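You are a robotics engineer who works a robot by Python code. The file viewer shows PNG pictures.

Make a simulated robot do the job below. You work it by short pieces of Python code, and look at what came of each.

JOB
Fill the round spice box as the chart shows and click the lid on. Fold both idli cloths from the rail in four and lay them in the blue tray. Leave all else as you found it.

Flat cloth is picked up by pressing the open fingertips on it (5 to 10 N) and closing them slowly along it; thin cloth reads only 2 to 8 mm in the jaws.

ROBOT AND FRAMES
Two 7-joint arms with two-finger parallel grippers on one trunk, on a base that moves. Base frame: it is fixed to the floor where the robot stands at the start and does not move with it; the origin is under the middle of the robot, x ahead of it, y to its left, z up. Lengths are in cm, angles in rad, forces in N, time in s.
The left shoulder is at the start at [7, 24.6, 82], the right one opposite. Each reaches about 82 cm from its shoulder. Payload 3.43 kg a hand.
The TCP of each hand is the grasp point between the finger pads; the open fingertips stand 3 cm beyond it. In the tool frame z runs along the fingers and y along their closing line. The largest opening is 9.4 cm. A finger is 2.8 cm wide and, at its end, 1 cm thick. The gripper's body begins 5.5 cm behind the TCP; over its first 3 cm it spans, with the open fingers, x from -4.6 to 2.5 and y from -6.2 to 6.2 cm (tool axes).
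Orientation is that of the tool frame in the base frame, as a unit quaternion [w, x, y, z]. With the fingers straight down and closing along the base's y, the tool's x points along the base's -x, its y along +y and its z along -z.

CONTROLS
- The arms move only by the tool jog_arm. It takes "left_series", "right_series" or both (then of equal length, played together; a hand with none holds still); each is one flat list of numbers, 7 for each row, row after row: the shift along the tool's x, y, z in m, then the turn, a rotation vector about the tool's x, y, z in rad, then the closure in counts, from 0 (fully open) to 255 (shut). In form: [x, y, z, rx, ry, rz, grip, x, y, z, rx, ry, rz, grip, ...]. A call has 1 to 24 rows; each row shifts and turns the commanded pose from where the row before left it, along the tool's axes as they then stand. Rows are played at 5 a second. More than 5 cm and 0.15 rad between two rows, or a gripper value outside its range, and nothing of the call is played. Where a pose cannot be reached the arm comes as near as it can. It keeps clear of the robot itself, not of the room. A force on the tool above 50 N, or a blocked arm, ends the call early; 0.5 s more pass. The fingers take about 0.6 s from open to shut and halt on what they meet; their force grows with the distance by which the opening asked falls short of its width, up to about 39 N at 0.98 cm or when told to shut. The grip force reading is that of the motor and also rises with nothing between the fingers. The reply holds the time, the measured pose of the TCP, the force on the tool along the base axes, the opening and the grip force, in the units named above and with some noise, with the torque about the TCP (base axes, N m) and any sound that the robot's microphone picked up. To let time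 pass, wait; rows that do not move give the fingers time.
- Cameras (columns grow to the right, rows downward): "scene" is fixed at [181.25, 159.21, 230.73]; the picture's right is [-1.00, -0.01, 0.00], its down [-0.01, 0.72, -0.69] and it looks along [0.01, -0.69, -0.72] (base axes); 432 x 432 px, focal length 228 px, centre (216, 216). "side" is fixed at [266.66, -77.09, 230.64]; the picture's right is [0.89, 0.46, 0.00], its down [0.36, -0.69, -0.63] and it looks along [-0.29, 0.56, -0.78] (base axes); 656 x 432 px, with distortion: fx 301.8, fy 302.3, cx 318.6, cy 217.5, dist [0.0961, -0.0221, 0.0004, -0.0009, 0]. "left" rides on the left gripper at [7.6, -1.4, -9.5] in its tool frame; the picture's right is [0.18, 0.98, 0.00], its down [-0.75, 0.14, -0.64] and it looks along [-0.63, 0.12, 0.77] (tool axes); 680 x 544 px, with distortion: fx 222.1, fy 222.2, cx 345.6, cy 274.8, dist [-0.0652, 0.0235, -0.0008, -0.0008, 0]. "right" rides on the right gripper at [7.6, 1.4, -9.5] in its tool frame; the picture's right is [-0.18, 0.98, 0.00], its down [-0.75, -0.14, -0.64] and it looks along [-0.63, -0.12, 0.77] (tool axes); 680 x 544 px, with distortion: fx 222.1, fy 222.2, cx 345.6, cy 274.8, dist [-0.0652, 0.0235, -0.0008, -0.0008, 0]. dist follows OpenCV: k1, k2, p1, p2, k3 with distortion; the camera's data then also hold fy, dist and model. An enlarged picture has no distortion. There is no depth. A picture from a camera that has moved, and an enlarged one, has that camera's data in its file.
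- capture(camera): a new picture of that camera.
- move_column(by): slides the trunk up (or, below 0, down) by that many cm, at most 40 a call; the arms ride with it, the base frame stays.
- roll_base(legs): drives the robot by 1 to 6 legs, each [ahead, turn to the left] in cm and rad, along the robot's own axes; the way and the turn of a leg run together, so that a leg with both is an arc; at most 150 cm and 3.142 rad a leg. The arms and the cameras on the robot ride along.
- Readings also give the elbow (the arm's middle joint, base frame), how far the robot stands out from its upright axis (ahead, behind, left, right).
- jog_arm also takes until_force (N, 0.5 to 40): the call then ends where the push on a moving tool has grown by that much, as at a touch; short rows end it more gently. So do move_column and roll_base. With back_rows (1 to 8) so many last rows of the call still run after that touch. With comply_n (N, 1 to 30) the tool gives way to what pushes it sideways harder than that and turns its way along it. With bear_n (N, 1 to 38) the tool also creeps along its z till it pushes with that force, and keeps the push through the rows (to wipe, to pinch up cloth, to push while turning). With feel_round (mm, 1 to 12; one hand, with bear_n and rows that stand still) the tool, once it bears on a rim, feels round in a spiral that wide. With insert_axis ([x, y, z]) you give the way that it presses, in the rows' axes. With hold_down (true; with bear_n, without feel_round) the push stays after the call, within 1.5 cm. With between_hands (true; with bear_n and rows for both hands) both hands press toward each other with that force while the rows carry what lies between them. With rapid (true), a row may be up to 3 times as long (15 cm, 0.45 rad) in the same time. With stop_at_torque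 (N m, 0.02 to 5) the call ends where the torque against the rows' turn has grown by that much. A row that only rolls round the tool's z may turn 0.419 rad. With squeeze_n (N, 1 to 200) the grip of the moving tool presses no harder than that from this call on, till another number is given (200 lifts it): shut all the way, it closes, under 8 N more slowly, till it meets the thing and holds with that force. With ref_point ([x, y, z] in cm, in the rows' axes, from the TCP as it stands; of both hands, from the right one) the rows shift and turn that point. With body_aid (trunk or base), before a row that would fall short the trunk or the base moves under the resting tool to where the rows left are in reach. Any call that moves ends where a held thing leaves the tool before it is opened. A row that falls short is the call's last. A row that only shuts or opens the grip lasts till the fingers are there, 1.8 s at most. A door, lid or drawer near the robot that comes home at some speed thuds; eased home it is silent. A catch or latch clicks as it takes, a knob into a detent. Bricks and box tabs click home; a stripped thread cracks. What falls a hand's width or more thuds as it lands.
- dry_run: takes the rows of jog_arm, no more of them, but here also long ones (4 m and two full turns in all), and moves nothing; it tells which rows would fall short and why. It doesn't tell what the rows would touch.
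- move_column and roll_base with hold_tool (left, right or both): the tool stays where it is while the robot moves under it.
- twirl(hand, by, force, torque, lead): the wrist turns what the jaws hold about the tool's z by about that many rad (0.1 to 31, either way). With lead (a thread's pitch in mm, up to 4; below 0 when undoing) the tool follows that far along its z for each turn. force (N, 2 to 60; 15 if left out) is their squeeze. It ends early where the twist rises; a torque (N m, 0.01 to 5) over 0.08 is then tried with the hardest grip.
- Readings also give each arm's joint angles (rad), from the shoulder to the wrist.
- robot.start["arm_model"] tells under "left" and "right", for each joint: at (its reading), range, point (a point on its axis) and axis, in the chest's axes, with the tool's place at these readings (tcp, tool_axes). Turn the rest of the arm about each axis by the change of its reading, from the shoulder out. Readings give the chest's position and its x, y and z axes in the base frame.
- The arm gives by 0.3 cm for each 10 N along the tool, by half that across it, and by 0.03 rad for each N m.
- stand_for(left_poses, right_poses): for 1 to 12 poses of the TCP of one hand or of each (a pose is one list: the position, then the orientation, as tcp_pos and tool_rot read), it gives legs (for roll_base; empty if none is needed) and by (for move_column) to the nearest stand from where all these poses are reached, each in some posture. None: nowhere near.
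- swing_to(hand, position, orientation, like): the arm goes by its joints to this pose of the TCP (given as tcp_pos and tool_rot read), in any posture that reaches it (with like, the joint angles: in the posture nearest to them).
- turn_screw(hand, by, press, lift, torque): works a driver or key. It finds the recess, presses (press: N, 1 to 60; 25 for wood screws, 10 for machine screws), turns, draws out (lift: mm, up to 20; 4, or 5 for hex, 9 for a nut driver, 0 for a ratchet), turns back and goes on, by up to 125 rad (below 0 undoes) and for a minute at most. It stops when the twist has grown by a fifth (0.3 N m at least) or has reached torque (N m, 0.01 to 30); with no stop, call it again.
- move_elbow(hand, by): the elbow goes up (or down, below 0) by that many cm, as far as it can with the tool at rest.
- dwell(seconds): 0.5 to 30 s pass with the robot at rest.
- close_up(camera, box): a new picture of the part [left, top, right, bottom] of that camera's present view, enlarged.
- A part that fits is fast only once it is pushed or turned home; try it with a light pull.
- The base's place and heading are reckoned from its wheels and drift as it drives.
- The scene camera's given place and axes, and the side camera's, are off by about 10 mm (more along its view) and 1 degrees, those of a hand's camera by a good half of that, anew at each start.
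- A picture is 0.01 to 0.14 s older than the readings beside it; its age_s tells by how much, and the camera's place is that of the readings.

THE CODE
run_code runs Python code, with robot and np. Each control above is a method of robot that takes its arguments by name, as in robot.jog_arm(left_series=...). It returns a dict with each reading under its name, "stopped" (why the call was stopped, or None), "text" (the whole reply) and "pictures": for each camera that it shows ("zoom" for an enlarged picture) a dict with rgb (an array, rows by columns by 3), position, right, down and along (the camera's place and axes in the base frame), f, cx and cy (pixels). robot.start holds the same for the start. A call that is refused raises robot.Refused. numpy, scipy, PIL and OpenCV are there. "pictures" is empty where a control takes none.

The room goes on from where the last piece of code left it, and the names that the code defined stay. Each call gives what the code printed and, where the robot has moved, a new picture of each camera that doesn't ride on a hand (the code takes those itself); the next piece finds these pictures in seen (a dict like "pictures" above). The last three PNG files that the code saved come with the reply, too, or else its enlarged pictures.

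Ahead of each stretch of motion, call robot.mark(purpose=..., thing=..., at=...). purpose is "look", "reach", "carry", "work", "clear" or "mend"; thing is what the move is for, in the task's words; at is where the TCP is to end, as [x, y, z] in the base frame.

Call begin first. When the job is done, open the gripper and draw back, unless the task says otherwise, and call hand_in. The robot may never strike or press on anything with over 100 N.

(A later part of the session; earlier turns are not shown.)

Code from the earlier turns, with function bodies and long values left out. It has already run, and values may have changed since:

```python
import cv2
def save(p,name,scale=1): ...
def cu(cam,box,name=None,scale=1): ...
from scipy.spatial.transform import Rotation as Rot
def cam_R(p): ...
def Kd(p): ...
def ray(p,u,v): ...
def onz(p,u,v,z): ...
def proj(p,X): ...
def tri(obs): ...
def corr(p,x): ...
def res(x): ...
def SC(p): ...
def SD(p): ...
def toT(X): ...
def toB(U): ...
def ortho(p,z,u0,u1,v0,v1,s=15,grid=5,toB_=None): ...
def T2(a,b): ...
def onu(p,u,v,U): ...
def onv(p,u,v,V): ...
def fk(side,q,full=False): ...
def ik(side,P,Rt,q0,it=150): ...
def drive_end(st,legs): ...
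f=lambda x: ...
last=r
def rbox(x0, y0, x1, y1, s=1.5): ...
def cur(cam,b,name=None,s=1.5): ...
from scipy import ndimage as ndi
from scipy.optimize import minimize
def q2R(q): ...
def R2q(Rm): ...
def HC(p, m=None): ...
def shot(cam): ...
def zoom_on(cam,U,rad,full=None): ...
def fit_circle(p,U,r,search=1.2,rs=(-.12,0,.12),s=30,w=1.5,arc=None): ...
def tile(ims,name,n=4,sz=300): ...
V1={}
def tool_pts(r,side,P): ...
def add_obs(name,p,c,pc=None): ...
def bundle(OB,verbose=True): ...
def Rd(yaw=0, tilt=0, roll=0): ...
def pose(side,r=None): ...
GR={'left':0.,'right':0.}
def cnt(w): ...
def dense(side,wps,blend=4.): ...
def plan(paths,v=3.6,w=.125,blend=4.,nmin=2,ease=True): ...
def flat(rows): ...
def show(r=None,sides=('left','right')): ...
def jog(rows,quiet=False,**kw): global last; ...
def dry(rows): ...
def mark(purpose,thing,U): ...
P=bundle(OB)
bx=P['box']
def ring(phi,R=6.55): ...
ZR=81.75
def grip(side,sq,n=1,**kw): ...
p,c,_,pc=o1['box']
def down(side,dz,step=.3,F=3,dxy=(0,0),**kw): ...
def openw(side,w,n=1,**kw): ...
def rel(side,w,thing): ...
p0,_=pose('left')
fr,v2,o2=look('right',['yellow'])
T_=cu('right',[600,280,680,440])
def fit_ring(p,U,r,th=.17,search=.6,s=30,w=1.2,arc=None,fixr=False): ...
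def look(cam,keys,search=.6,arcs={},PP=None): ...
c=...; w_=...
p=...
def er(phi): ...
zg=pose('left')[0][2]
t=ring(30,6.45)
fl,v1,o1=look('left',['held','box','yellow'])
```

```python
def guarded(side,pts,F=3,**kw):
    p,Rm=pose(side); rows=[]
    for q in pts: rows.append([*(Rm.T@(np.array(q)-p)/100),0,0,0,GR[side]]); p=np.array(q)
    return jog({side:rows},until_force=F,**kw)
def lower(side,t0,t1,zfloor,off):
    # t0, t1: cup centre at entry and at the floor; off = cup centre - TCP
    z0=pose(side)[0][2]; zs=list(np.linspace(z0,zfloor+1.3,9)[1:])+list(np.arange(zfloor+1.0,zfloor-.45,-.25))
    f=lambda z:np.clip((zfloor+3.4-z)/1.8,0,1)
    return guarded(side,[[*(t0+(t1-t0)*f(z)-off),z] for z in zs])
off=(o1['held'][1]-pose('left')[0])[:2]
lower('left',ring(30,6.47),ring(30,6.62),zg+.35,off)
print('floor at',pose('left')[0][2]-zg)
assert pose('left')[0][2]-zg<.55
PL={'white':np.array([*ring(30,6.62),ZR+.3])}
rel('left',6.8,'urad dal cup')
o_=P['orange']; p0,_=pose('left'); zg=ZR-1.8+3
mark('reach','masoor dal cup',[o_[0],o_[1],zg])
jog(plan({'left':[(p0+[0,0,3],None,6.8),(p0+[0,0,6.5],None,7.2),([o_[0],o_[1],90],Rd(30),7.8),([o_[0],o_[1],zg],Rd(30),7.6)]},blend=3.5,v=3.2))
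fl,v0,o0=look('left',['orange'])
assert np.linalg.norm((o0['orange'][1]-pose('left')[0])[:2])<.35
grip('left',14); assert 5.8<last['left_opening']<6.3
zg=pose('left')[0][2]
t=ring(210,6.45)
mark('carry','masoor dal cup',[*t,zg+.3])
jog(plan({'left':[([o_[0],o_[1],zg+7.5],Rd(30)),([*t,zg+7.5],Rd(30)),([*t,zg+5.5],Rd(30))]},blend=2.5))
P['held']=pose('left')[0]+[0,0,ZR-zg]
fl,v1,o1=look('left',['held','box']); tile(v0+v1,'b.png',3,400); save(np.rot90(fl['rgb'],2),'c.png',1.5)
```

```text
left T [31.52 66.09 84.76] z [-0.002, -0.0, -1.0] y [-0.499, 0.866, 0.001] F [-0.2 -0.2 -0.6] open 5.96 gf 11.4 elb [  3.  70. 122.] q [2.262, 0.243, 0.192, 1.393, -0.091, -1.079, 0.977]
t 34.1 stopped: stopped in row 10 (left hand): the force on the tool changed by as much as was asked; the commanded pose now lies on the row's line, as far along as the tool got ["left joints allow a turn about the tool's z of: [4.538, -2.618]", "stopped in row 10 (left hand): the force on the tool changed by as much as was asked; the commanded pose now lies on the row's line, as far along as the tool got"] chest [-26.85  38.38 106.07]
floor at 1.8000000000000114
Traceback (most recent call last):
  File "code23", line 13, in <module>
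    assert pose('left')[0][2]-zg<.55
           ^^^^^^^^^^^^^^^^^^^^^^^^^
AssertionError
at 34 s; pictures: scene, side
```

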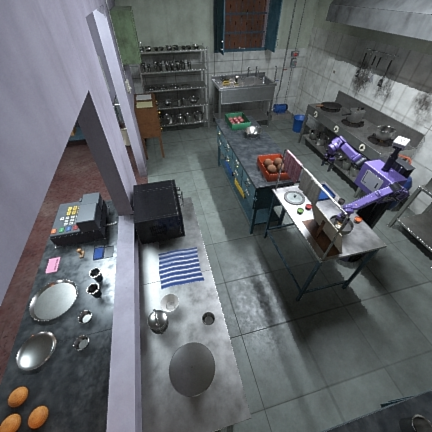

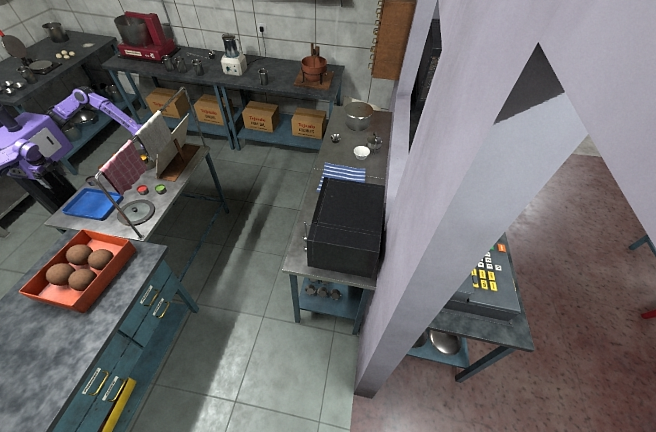

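```python
P['held']=pose('left')[0]+[0,0,ZR-zg]
fl,v1,o1=look('left',['held','box','yellow']); tile(v1,'b.png',3,400)
Z=cur('left',(380,280,680,560),'c.png')
A2=cu('scene',[318,200,368,250],'a.png',2)
print(last['text'])
```

```text
left held [31.54 66.03 83.55] 3.16 d [ 0.02 -0.06]
left box [25.76 62.74 82.47] 10.01 d [-0.02 -0.01]
left yellow [25.83 62.79 82.05] 2.99 d [0.05 0.04]
t: 34.1
left_tcp_pos: [79.08, 23.78, 84.76]
left_tool_rot: [-0.001, -0.392, 0.92, 0.0]
left_ft_force: [-0.1, -0.2, -0.6]
left_moment: [0.04, 0.0, 0.0]
left_opening: 5.96
left_gripper_force: 11.4
left_joint angles: [2.262, 0.243, 0.192, 1.393, -0.091, -1.079, 0.977]
left_elbow: [51.1, 19.4, 121.8]
right_tcp_pos: [81.2, -31.91, 107.97]
right_tool_rot: [-0.001, -0.143, 0.99, 0.002]
right_ft_force: [-0.1, 0.2, -0.1]
right_moment: [-0.01, -0.02, 0.01]
right_opening: 9.4
right_gripper_force: 0.0
right_joint angles: [2.429, 1.005, 1.148, 1.82, -0.276, -2.22, 1.567]
right_elbow: [63.2, -59.1, 118.8]
left joints allow a turn about the tool's z of: [4.538, -2.618]
trunk travel left (down, up): [-64.1, 19.9]
robot x, y, heading: [30.81, -19.29, 0.29]
stands out: [64.0, 27.0, 37.0, 55.0]
chest position: [30.76, -19.11, 106.07]
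chest axes: [[0.9574, 0.2887, -0.0001], [-0.2887, 0.9574, 0.0], [0.0001, 0.0, 1.0]]
stopped in row 10 (left hand): the force on the tool changed by as much as was asked; the commanded pose now lies on the row's line, as far along as the tool got
at 34 s; pictures: b.png, c.png, a.png
```

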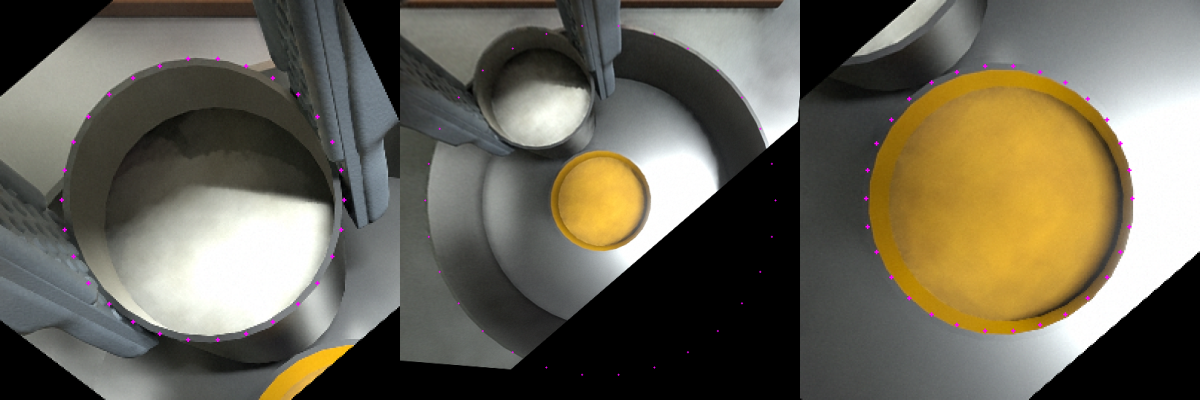

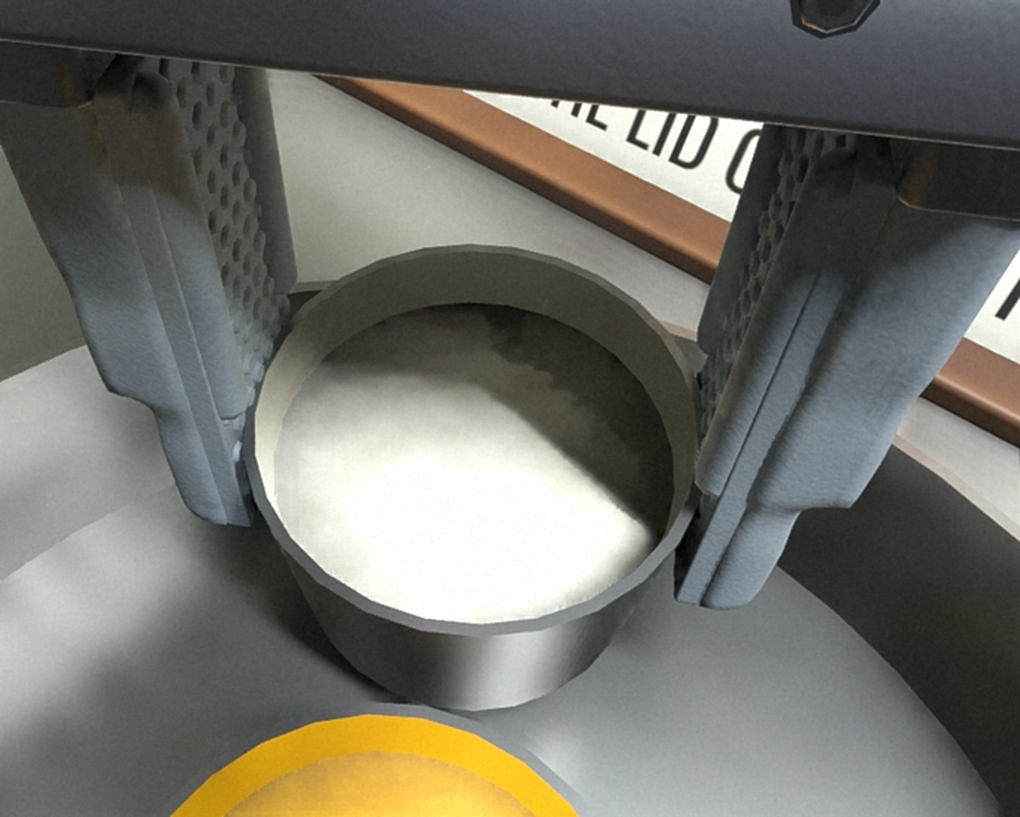

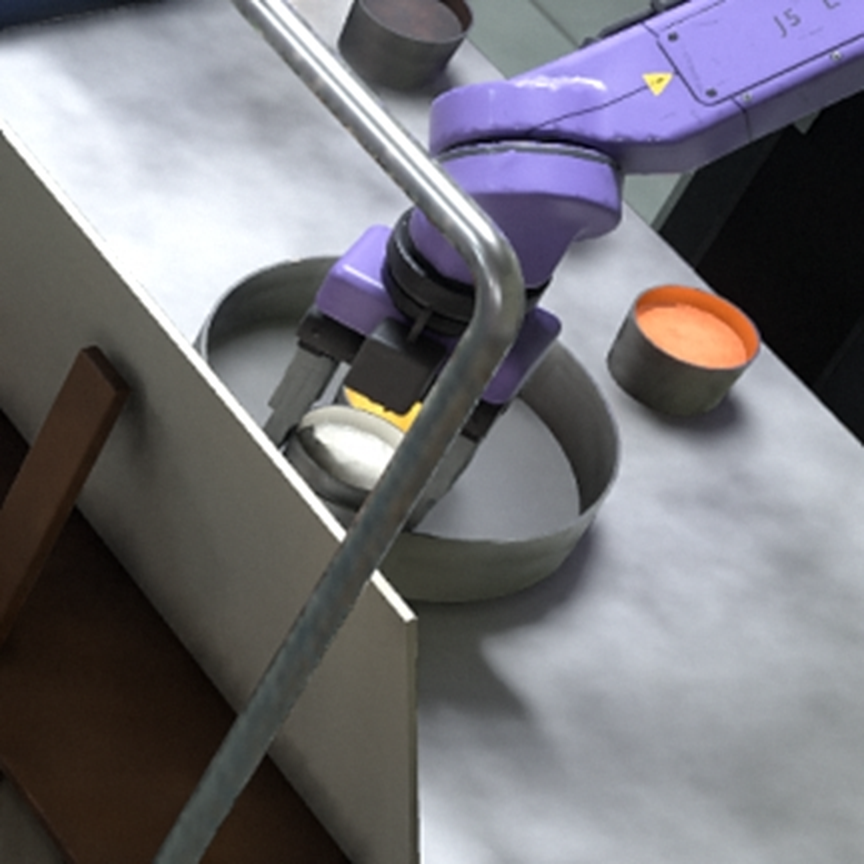

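```python
off=(o1['held'][1]-pose('left')[0])[:2]; z0=pose('left')[0][2]; t=ring(30,6.5)-off
mark('carry','urad dal cup',[*t,zg+.3])
guarded('left',[[*t,z] for z in np.arange(z0-.2,zg-.15,-.25)])
print('floor at',pose('left')[0][2]-zg)
```

```text
left T [31.45 66.09 83.41] z [-0.002, -0.0, -1.0] y [-0.499, 0.866, 0.001] F [ 0.3 -0.2 -0.6] open 5.96 gf 11.6 elb [  4.  70. 121.] q [2.236, 0.239, 0.188, 1.391, -0.099, -1.047, 0.967]
t 36.2 stopped: stopped in row 8 (left hand): the force on the tool changed by as much as was asked; the commanded pose now lies on the row's line, as far along as the tool got ["left joints allow a turn about the tool's z of: [4.538, -2.618]", "stopped in row 8 (left hand): the force on the tool changed by as much as was asked; the commanded pose now lies on the row's line, as far along as the tool got"] chest [-26.84  38.39 106.07]
floor at 0.45000000000000284
at 36 s; pictures: scene, side
```

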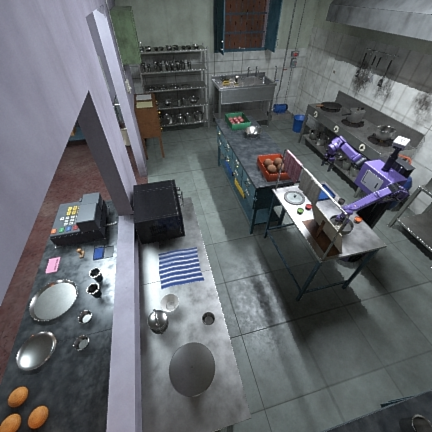

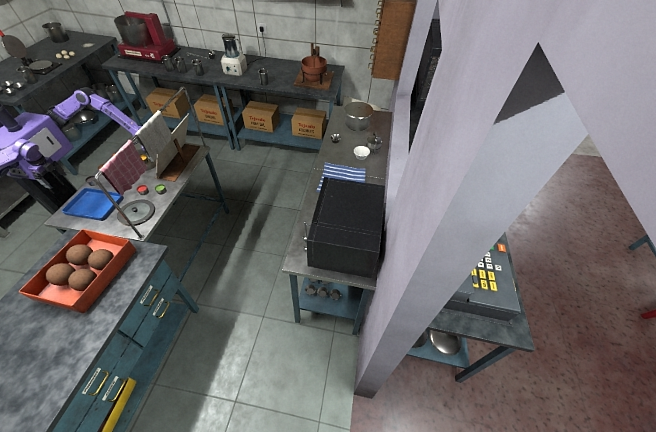

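```python
PL={'white':np.array([*ring(30,6.55),ZR+.3])}
rel('left',6.8,'urad dal cup')
o_=P['orange']; p0,_=pose('left'); zg=ZR-1.8+3
mark('reach','masoor dal cup',[o_[0],o_[1],zg])
jog(plan({'left':[(p0+[0,0,3],None,6.8),(p0+[0,0,6.5],None,7.2),([o_[0],o_[1],90],Rd(30),7.8),([o_[0],o_[1],zg],Rd(30),7.6)]},blend=3.5,v=3.2))
fl,v0,o0=look('left',['orange'])
assert np.linalg.norm((o0['orange'][1]-pose('left')[0])[:2])<.35
grip('left',14); assert 5.8<last['left_opening']<6.3
zg=pose('left')[0][2]
t=ring(210,6.45)
mark('carry','masoor dal cup',[*t,zg+.3])
jog(plan({'left':[([o_[0],o_[1],zg+7.5],Rd(30)),([*t,zg+7.5],Rd(30)),([*t,zg+5.5],Rd(30))]},blend=2.5))
P['held']=pose('left')[0]+[0,0,ZR-zg]
fl,v1,o1=look('left',['held','box']); tile(v0+v1,'b.png',3,400); save(np.rot90(fl['rgb'],2),'c.png',1.5)
A2=cu('scene',[318,200,368,250],'a.png',2)
```

```text
left T [ 7.34 61.56 82.93] z [0.002, 0.0, -1.0] y [-0.499, 0.866, -0.001] F [ 0.  -0.3  0.6] open 7.55 gf 0.0 elb [ -7.  69. 131.] q [2.766, 0.211, 0.112, 2.426, -0.483, -0.489, 1.229]
t 40.0 stopped: None ["left joints allow a turn about the tool's z of: [5.061, -2.793]"] chest [-26.85  38.37 106.09]
left orange [ 7.51 61.62 81.74] 3.1 d [ 0.05 -0.  ]
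left T [ 7.36 61.54 82.91] z [0.0, -0.002, -1.0] y [-0.499, 0.866, -0.002] F [-0.1  0.1  0. ] open 5.92 gf 11.0 elb [ -7.  69. 131.] q [2.765, 0.211, 0.113, 2.424, -0.482, -0.49, 1.229]
t 41.6 stopped: None ["left joints allow a turn about the tool's z of: [5.061, -2.793]"] chest [-26.86  38.39 106.09]
left T [20.23 59.57 88.47] z [0.0, 0.0, -1.0] y [-0.499, 0.866, 0.0] F [-0.  -0.7 -0.1] open 5.92 gf 11.4 elb [ -3.  71. 128.] q [2.599, 0.298, 0.295, 1.932, -0.312, -0.955, 1.286]
t 43.6 stopped: None ["left joints allow a turn about the tool's z of: [5.061, -2.443]"] chest [-26.85  38.4  106.09]
left held [20.41 59.63 87.31] 3.09 d [0.17 0.06]
left box [25.92 62.72 82.47] 10.06 d [ 0.14 -0.03]
at 44 s; pictures: scene, side, b.png, c.png, a.png
```

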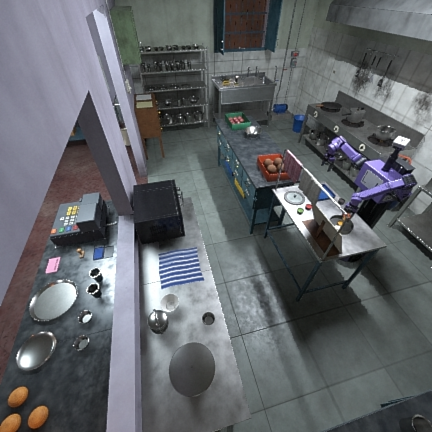

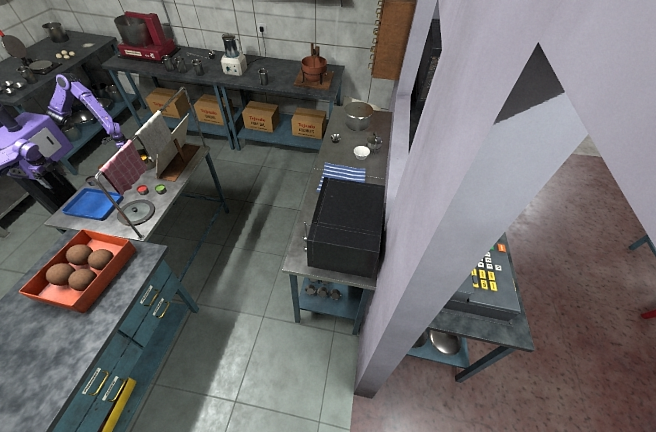

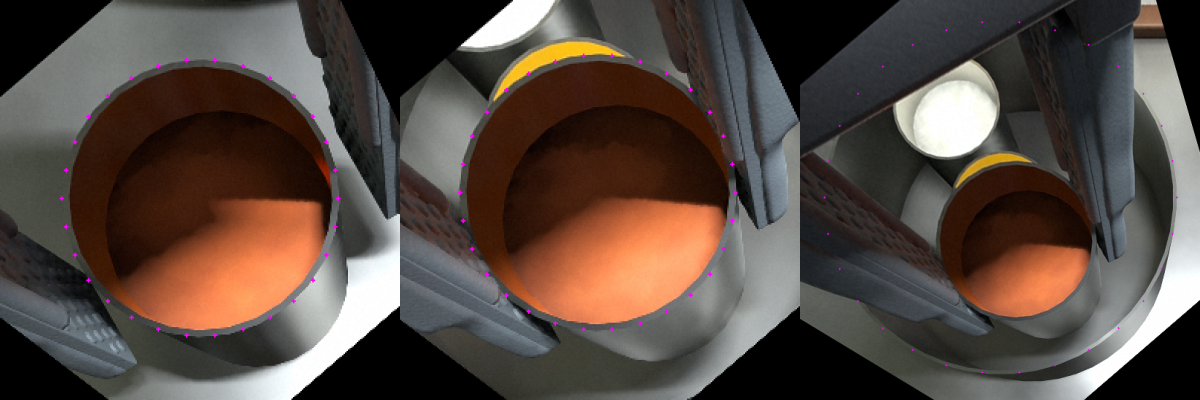

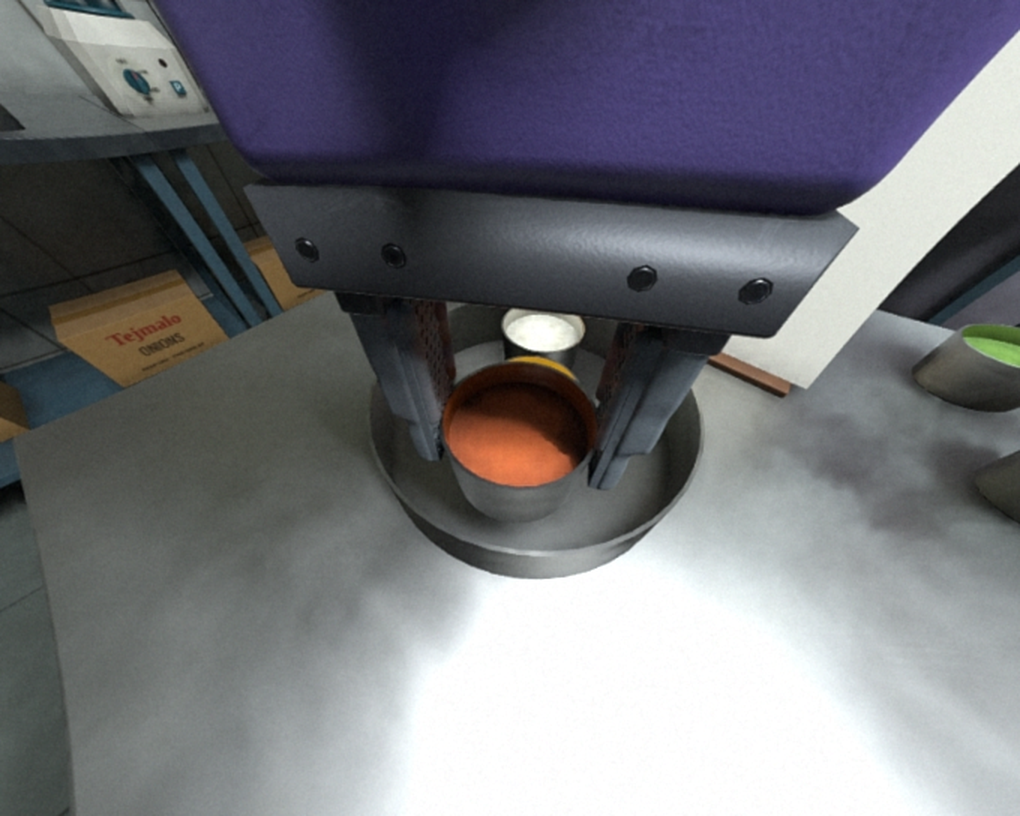

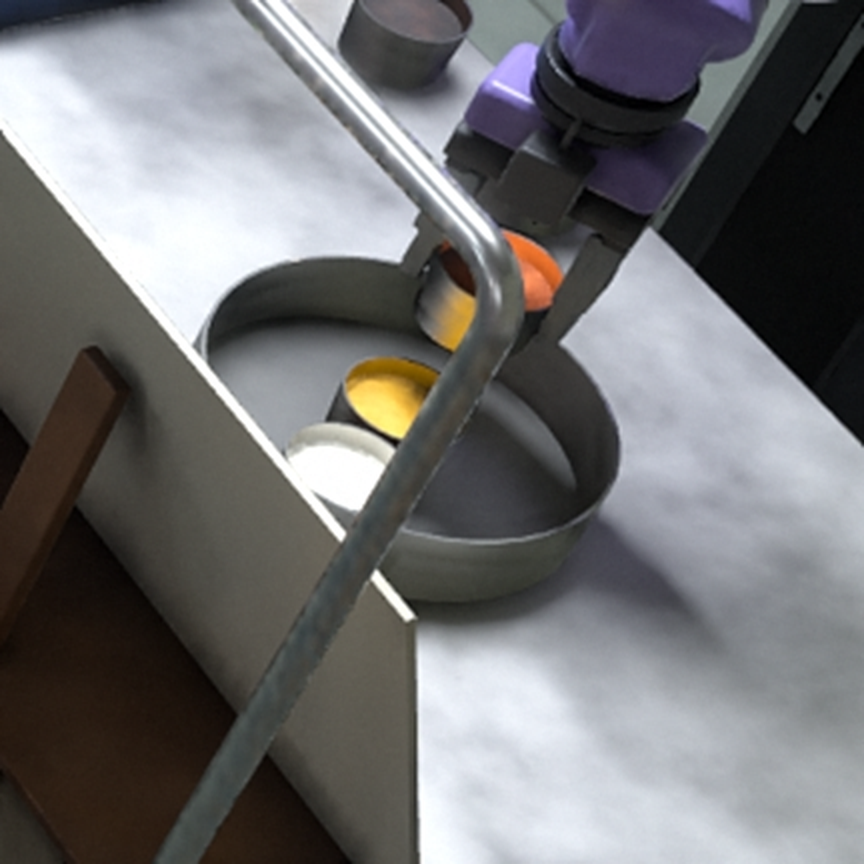

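```python
off=(o1['held'][1]-pose('left')[0])[:2]
bx=np.array([25.82,62.75,82.47]); P['box']=bx
lower('left',ring(210,6.42),ring(210,6.5),zg+.4,off)
print('floor at',pose('left')[0][2]-zg)
def clear(delta,s,nbs,R=6.5,h=3.05,Rw=9.72):
    c=np.array([R,0]); ex=er(delta); ey=er(delta+90); out=[]
    for sg in(1,-1):
        pts=np.array([c+(s+a)*ex+sg*(h+b)*ey for a in np.linspace(-1.38,1.38,15) for b in(0,.5,.96)])
        out.append(Rw-np.linalg.norm(pts,axis=1).max()); out.append(np.linalg.norm(pts,axis=1).min()-3.1)
        for n in nbs: out.append(np.linalg.norm(pts-6.53*er(n),axis=1).min()-3.1)
    return min(out)
for nbs in([60],[61],[60,-60]):
    print(nbs,sorted([(round(clear(d,s,nbs),3),d,round(s,2)) for d in range(-30,31,2) for s in np.arange(-.8,1.01,.05)])[::-1][:4])
```

```text
left T [19.98 59.5  83.3 ] z [0.0, -0.002, -1.0] y [-0.499, 0.866, -0.002] F [0.3 0.2 0.9] open 5.92 gf 11.3 elb [ -1.  70. 127.] q [2.485, 0.253, 0.265, 1.937, -0.384, -0.791, 1.262]
t 47.1 stopped: stopped in row 14 (left hand): the force on the tool changed by as much as was asked; the commanded pose now lies on the row's line, as far along as the tool got ["left joints allow a turn about the tool's z of: [4.887, -2.443]", "stopped in row 14 (left hand): the force on the tool changed by as much as was asked; the commanded pose now lies on the row's line, as far along as the tool got"] chest [-26.86  38.39 106.08]
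floor at 0.39000000000000057
[60] [(np.float64(0.232), -28, np.float64(-0.8)), (np.float64(0.229), -24, np.float64(-0.55)), (np.float64(0.22), -26, np.float64(-0.65)), (np.float64(0.21), -28, np.float64(-0.75))]
[61] [(np.float64(0.273), -26, np.float64(-0.75)), (np.float64(0.265), -24, np.float64(-0.6)), (np.float64(0.255), -26, np.float64(-0.7)), (np.float64(0.251), -22, np.float64(-0.5))]
[60, -60] [(np.float64(0.068), 0, np.float64(0.9)), (np.float64(0.066), 0, np.float64(0.85)), (np.float64(0.023), 0, np.float64(0.8)), (np.float64(0.022), 0, np.float64(0.95))]
at 47 s; pictures: scene, side
```

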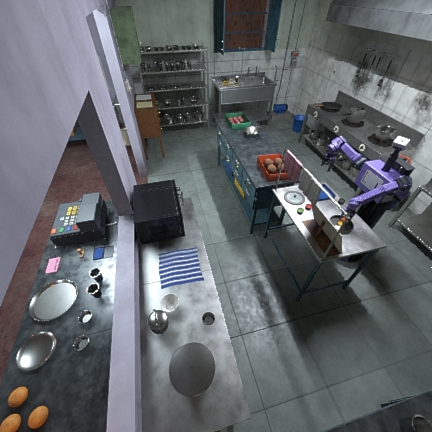

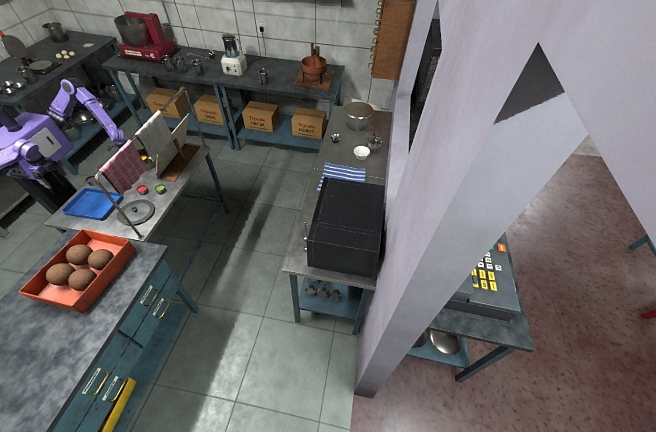

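```python
PL['orange']=np.array([*ring(210,6.5),ZR+.35])
def fetch(key,thing,phi,yaw,sh,depth,prev,wrel=6.8,lift=3.):
    # sh: TCP minus cup centre (table frame)
    global zg,o1,off
    rel('left',wrel,prev)
    c=P[key][:2]+sh; p0,_=pose('left'); zg=ZR-depth+3
    mark('reach',thing,[*c,zg])
    rows=plan({'left':[(p0+[0,0,lift],None,wrel),(p0+[0,0,6.5],None,7.2),([*c,90],Rd(yaw),7.8),([*c,zg],Rd(yaw),7.6)]},blend=3.5,v=3.2)
    jog(rows); assert not last['stopped']
    fl,v0,o0=look('left',[key])
    assert np.linalg.norm((o0[key][1]-pose('left')[0])[:2]+sh)<.35
    grip('left',14,quiet=True); print(last['left_opening']); assert 5.8<last['left_opening']<6.3
    p,_=pose('left'); zg=p[2]; off=(o0[key][1]-p)[:2]; ex=er(yaw); off=ex*(off@ex)
    t=ring(phi,6.45)-off
    mark('carry',thing,[*t,zg+.4])
    jog(plan({'left':[(p+[0,0,7.5],Rd(yaw)),([*t,zg+7.5],Rd(yaw)),([*t,zg+5.5],Rd(yaw))]},blend=2.5))
    P['held']=pose('left')[0]+[*off,ZR-zg]
    return v0
c=P['cumin'][:2]; dry(plan({'left':[([*c,90],Rd(-54)),([*c,83.6],Rd(-54)),([*ring(150),90],Rd(-54))]}))
v0=fetch('cumin','cumin cup',150,-54,-.55*er(126),1.1,'masoor dal cup')
P.update({'orange':PL['orange'],'white':PL['white']})
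fl,v1,o1=look('left',['held','box','orange','yellow']); tile(v0+v1,'b.png',3,400); save(np.rot90(fl['rgb'],2),'c.png',1.5)
```

```text
21 rows: every row is in reach
left T [ 6.32 47.72 83.62] z [0.004, 0.002, -1.0] y [0.81, 0.586, 0.004] F [ 0.2 -0.4  0.3] open 7.51 gf 0.0 elb [ -1.  69. 127.] q [2.489, 0.274, 0.684, 2.318, -0.82, -0.817, 0.632]
t 51.7 stopped: None ["left joints allow a turn about the tool's z of: [4.189, -3.142]"] chest [-26.85  38.38 106.08]
left cumin [ 6.05 48.29 81.74] 3.07 d [0.06 0.04]
6.03
left T [20.63 65.61 89.12] z [-0.005, -0.007, -1.0] y [0.81, 0.586, -0.008] F [ 0.2 -0.4 -0.4] open 6.03 gf 10.9 elb [ -5.  82. 122.] q [2.492, 0.764, 0.489, 1.915, -0.672, -1.299, 0.072]
t 56.0 stopped: None ["left joints allow a turn about the tool's z of: [3.491, -4.014]"] chest [-26.84  38.39 106.1 ]
left held [20.31 66.16 87.23] 3.1 d [0.03 0.06]
left box [25.87 62.68 82.47] 10.0 d [ 0.05 -0.07]
left orange [19.84 58.89 82.1 ] 3.11 d [-0.35 -0.61]
left yellow [25.81 62.63 82.05] 3.1 d [ 0.03 -0.12]
at 56 s; pictures: scene, side, b.png, c.png
```

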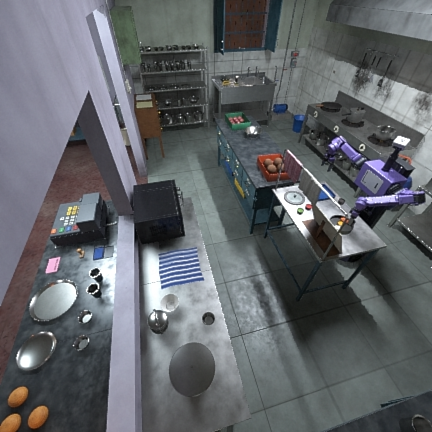

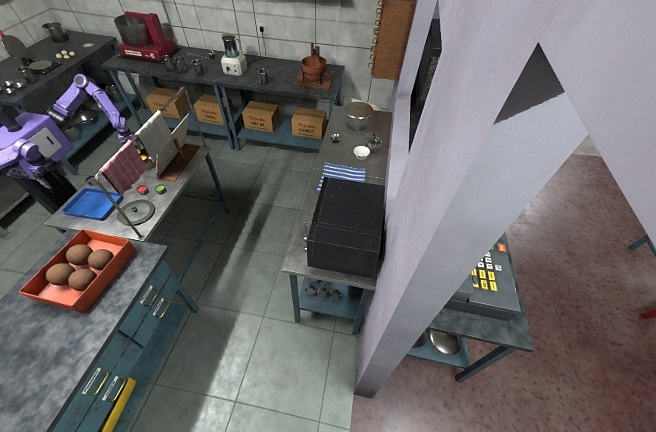

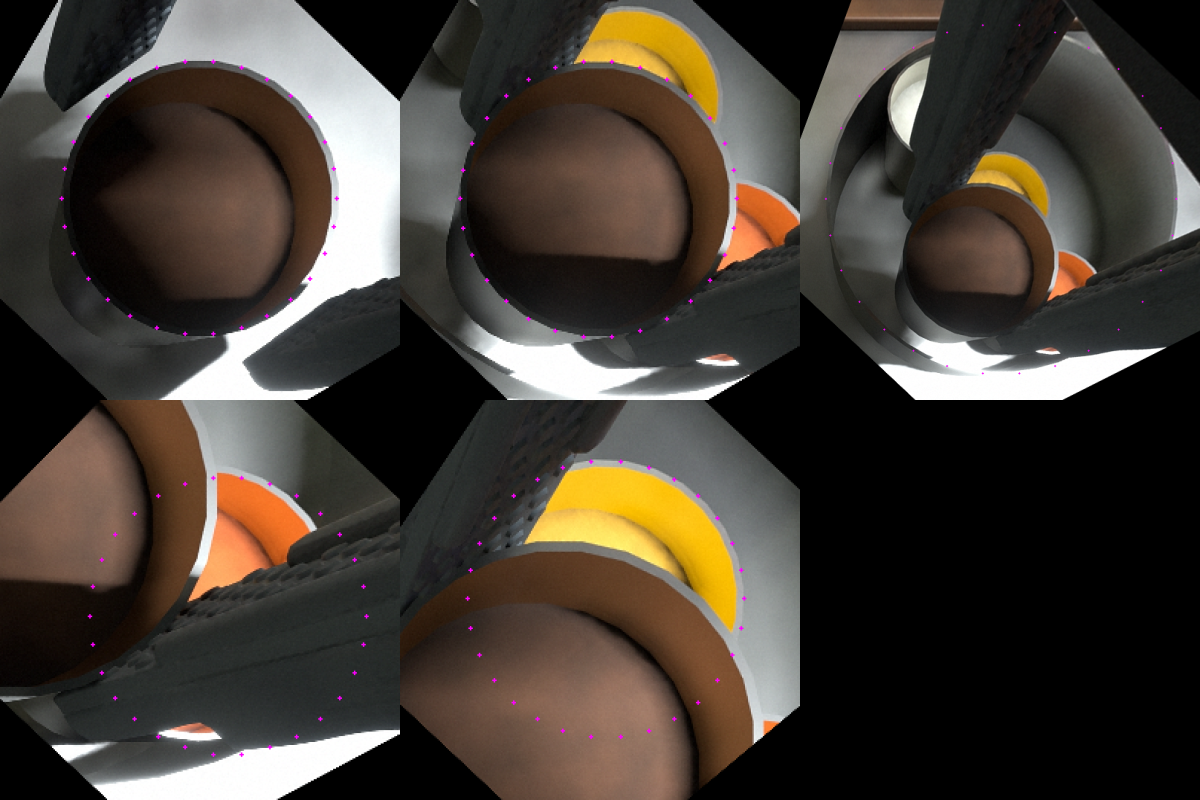

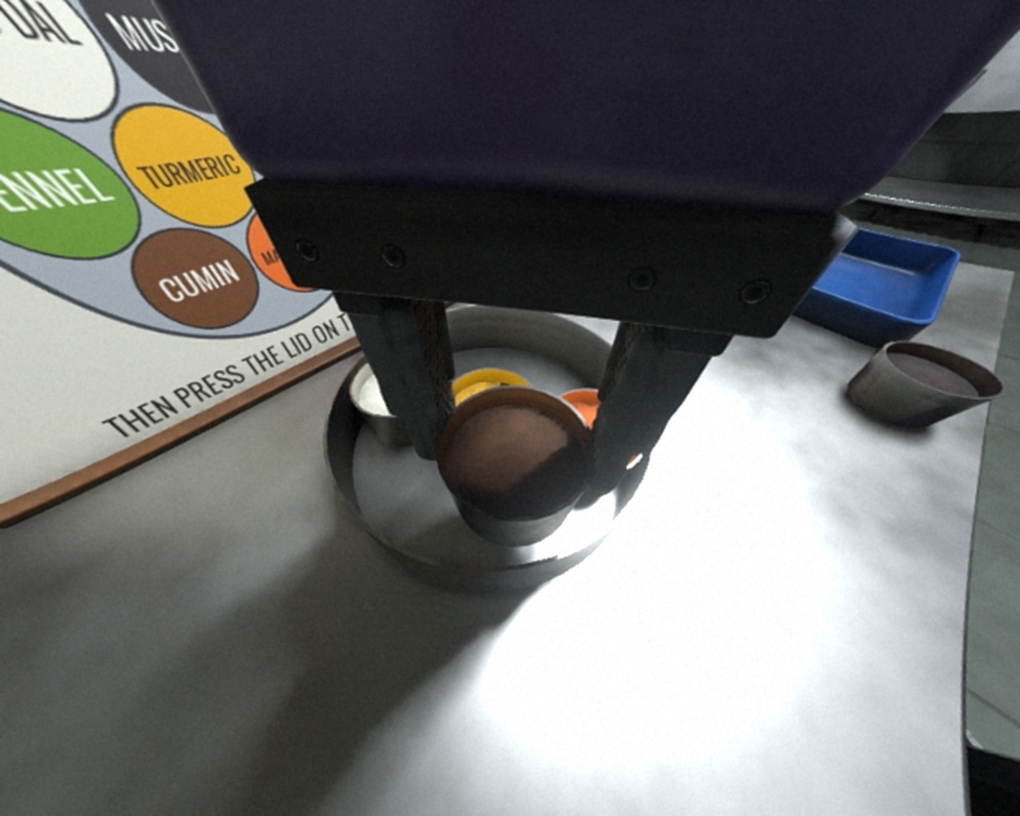

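```python
off=(o1['held'][1]-pose('left')[0])[:2]
bx=np.array([25.83,62.72,82.47]); P['box']=bx
lower('left',ring(150,6.44),ring(150,6.5),zg+.4,off)
print('floor at',pose('left')[0][2]-zg, 'aim',ring(150,6.5)-off)
fl=shot('left'); Z=cur('left',(330,280,730,600),'c.png')
```

```text
left T [20.56 65.36 84.07] z [-0.003, -0.005, -1.0] y [0.81, 0.586, -0.006] F [0.3 0.1 0.5] open 6.03 gf 11.1 elb [ -3.  82. 120.] q [2.377, 0.745, 0.476, 1.916, -0.794, -1.164, 0.072]
t 59.5 stopped: stopped in row 14 (left hand): the force on the tool changed by as much as was asked; the commanded pose now lies on the row's line, as far along as the tool got ["left joints allow a turn about the tool's z of: [3.316, -4.189]", "stopped in row 14 (left hand): the force on the tool changed by as much as was asked; the commanded pose now lies on the row's line, as far along as the tool got"] chest [-26.86  38.39 106.11]
floor at 0.4299999999999926 aim [20.53 65.42]
at 60 s; pictures: scene, side, c.png
```

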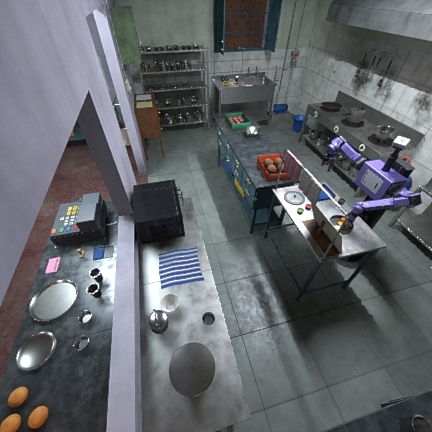

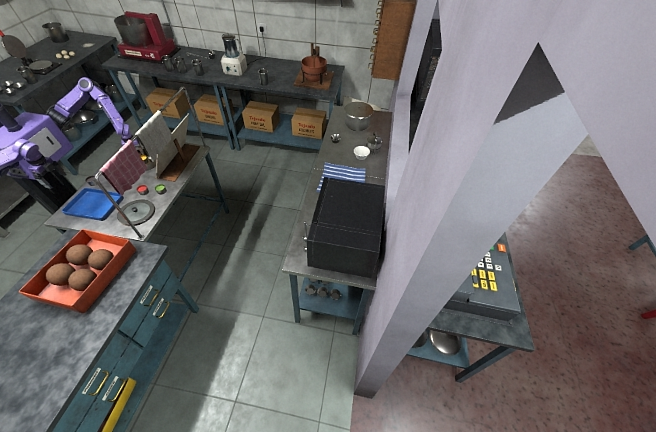

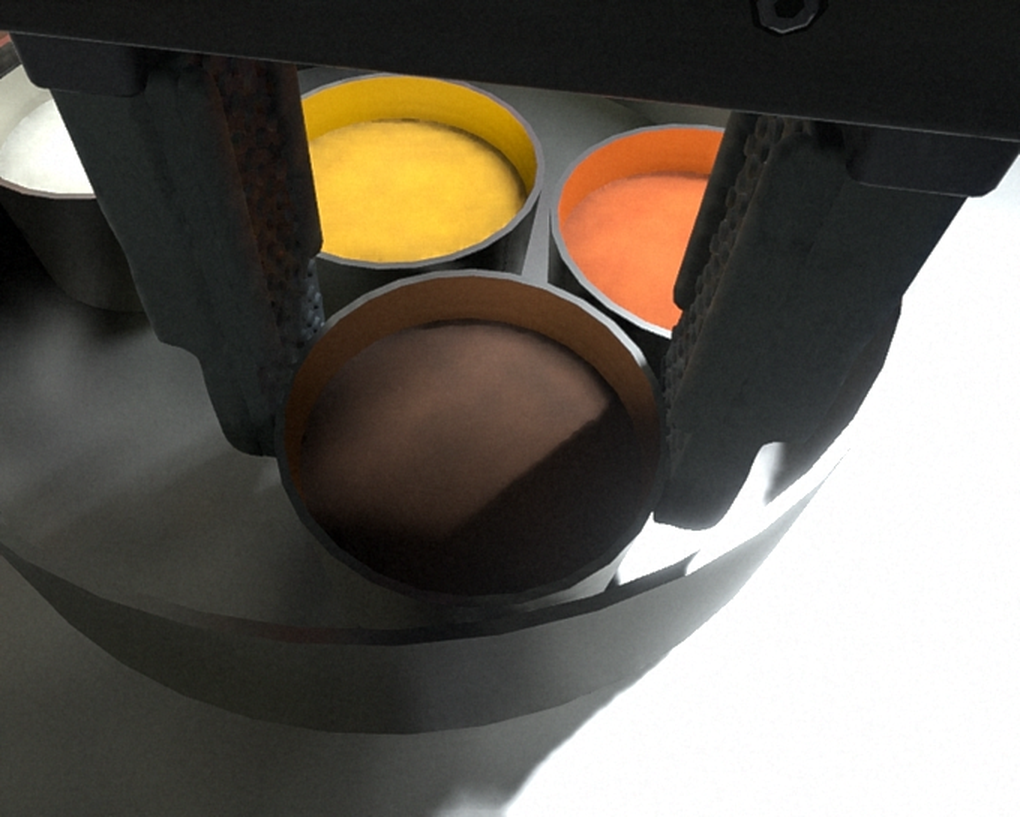

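```python
PL['cumin']=np.array([*ring(150,6.5),ZR+.35]); P['cumin']=PL['cumin']
c=P['mustard'][:2]; dry(plan({'left':[([*pose('left')[0][:2],90],None),([*c,90],Rd(-54)),([*c,83.6],Rd(-54)),([*ring(-30),90],Rd(-54))]},v=4.9))
v0=fetch('mustard','mustard cup',-30,-54,-.55*er(-54),1.1,'cumin cup',wrel=6.5)
fl,v1,o1=look('left',['held','box','orange','yellow','white','cumin']); tile(v0+v1,'b.png',4,300); save(np.rot90(fl['rgb'],2),'c.png',1.5)
```

```text
18 rows: every row is in reach
left T [ 5.87 36.36 83.54] z [-0.0, 0.003, -1.0] y [0.808, 0.589, 0.001] F [ 0.3 -0.4  0.6] open 7.51 gf 0.0 elb [  0.  59. 126.] q [2.426, -0.065, 0.876, 2.058, -0.59, -0.834, 0.696]
t 63.7 stopped: None ["left joints allow a turn about the tool's z of: [4.363, -1.222]"] chest [-26.84  38.36 106.07]
left mustard [ 6.06 36.02 81.74] 3.1 d [ 0.01 -0.02]
5.96
left T [31.12 59.87 89.09] z [-0.0, 0.003, -1.0] y [0.808, 0.589, 0.001] F [-0.4  0.3 -0.4] open 5.96 gf 11.4 elb [  3.  74. 120.] q [2.183, 0.452, 0.674, 1.417, -0.494, -1.374, 0.0]
t 68.9 stopped: None ["left joints allow a turn about the tool's z of: [3.316, -3.665]"] chest [-26.84  38.38 106.12]
left held [31.47 59.58 87.34] 3.09 d [0.11 0.04]
left box [25.85 62.76 82.47] 9.98 d [0.02 0.04]
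left orange [20.1  59.55 82.1 ] 3.08 d [-0.09  0.05]
left yellow [25.89 62.77 82.05] 3.0 d [0.11 0.02]
left white [31.5  66.03 82.05] 3.12 d [0.05 0.  ]
left cumin [20.32 65.85 82.1 ] 3.04 d [ 0.12 -0.12]
at 69 s; pictures: scene, side, b.png, c.png
```

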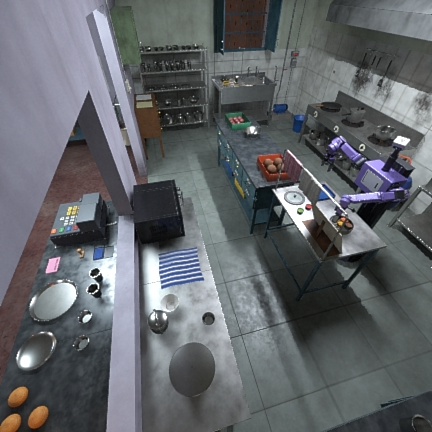

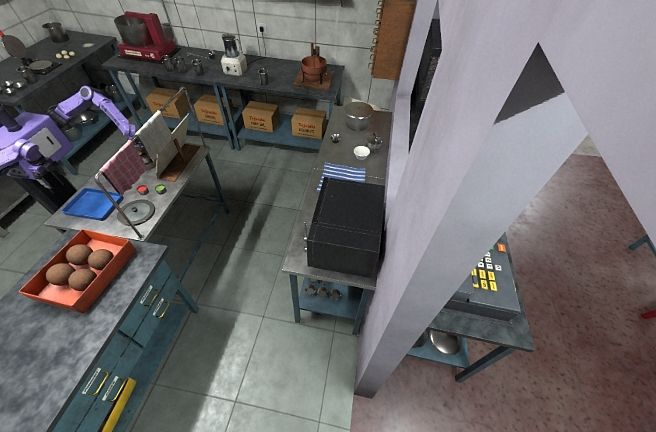

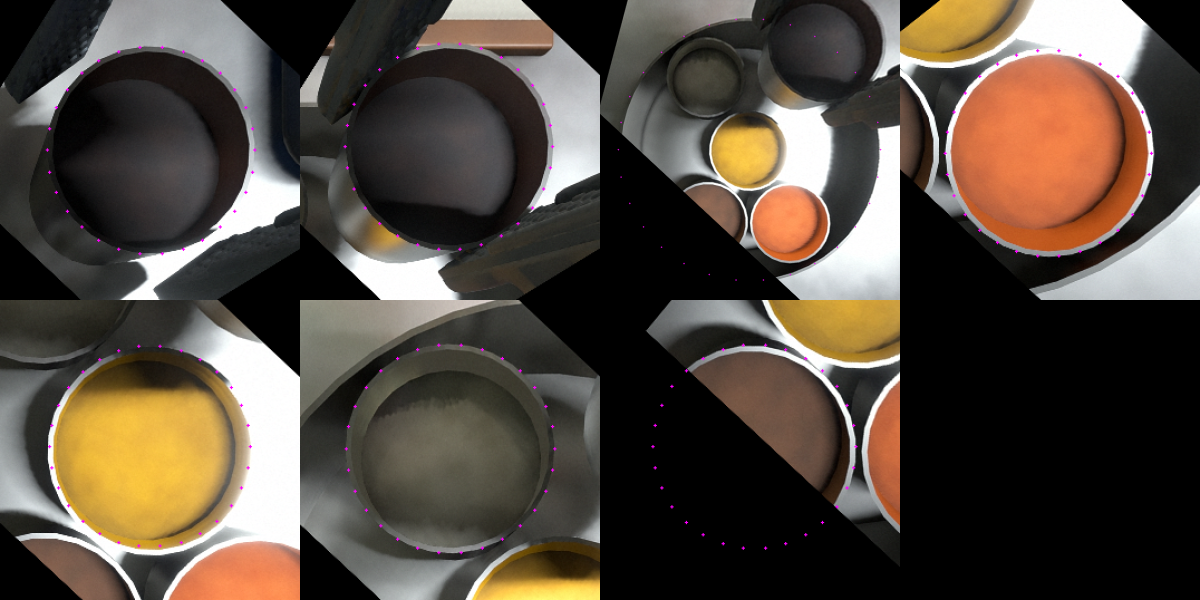

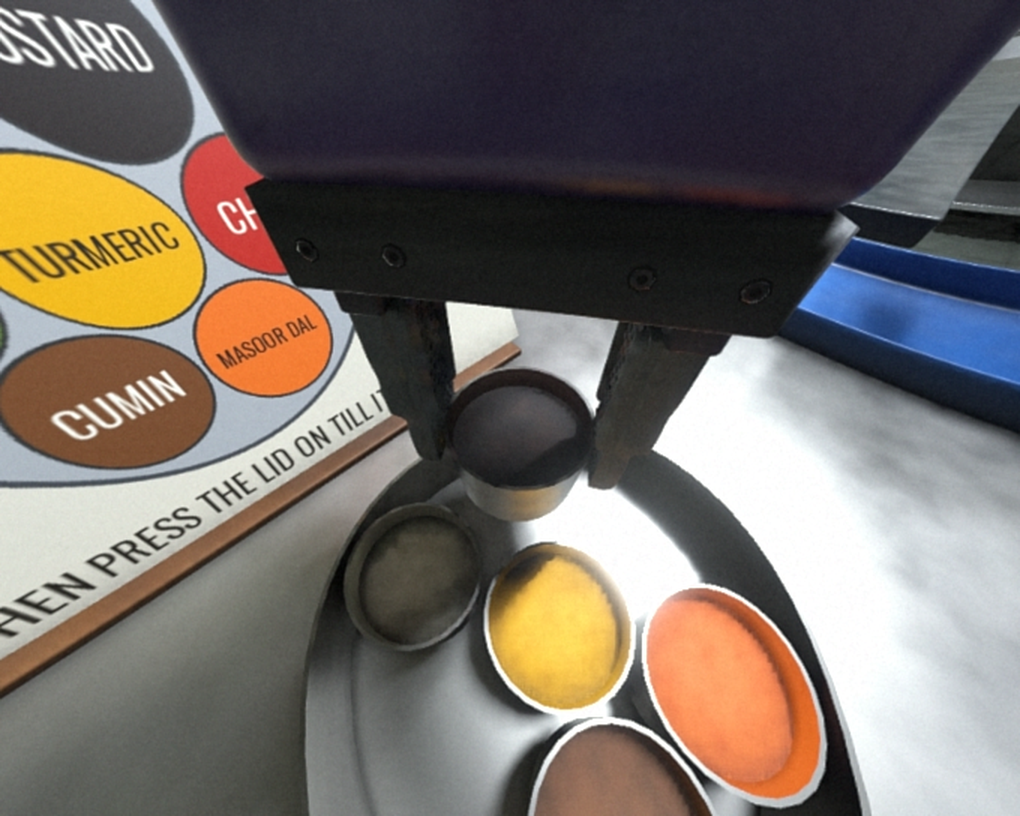

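```python
off=(o1['held'][1]-pose('left')[0])[:2]
bx=np.array([25.83,62.75,82.47]); P['box']=bx
lower('left',ring(-30,6.46),ring(-30,6.5),zg+.4,off)
print('floor at',pose('left')[0][2]-zg, 'aim',ring(-30,6.5)-off)
fl=shot('left'); Z=cur('left',(330,280,730,600),'c.png')
# where to stand for the far cups, the lid and the rail
def reach(side,U,Rm,base,zc,h=0):
    Rb=Rot.from_euler('z',h,degrees=True).as_matrix()
    sh=Rb@np.array([7,24.6 if side=='left' else -24.6,0])+[*base,zc]
    return np.linalg.norm(np.array(U)-19*Rm[:,2]-sh)
for u in(-14,-12,-10,-8,-4,0):
    b=(u,38.4)
    print(u,[round(reach(*a,b,106),1) for a in[('left',[52.1,38.5,84],Rd()),('left',[41.7,35.3,84],Rd()),('left',[25.8,69.3,84],Rd()),('right',[52.1,38.5,84],Rd()),('right',[47,18,83],Rd()),('right',[25.8,62.7,87],Rd()),('right',[25.8,56,84],Rd()),('right',[25.8,69.3,84],Rd())]])
```

```text
left T [31.14 59.82 83.9 ] z [0.002, 0.003, -1.0] y [0.808, 0.589, 0.004] F [0.4 0.1 0.9] open 5.96 gf 11.4 elb [  4.  74. 117.] q [2.084, 0.445, 0.667, 1.412, -0.583, -1.264, -0.016]
t 72.3 stopped: stopped in row 14 (left hand): the force on the tool changed by as much as was asked; the commanded pose now lies on the row's line, as far along as the tool got ["left joints allow a turn about the tool's z of: [3.316, -3.84]", "stopped in row 14 (left hand): the force on the tool changed by as much as was asked; the commanded pose now lies on the row's line, as far along as the tool got"] chest [-26.85  38.38 106.09]
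floor at 0.4000000000000057 aim [31.11 59.79]
-14 [np.float64(64.0), np.float64(56.1), np.float64(33.5), np.float64(64.1), np.float64(54.3), np.float64(58.9), np.float64(53.5), np.float64(64.5)]
-12 [np.float64(62.2), np.float64(54.4), np.float64(31.6), np.float64(62.3), np.float64(52.3), np.float64(57.8), np.float64(52.3), np.float64(63.5)]
-10 [np.float64(60.4), np.float64(52.7), np.float64(29.6), np.float64(60.5), np.float64(50.3), np.float64(56.8), np.float64(51.2), np.float64(62.6)]
-8 [np.float64(58.6), np.float64(51.0), np.float64(27.7), np.float64(58.6), np.float64(48.3), np.float64(55.8), np.float64(50.1), np.float64(61.7)]
-4 [np.float64(55.0), np.float64(47.7), np.float64(23.8), np.float64(55.0), np.float64(44.4), np.float64(54.0), np.float64(48.1), np.float64(60.1)]
0 [np.float64(51.4), np.float64(44.5), np.float64(20.1), np.float64(51.5), np.float64(40.4), np.float64(52.4), np.float64(46.3), np.float64(58.7)]
at 72 s; pictures: scene, side, c.png
```

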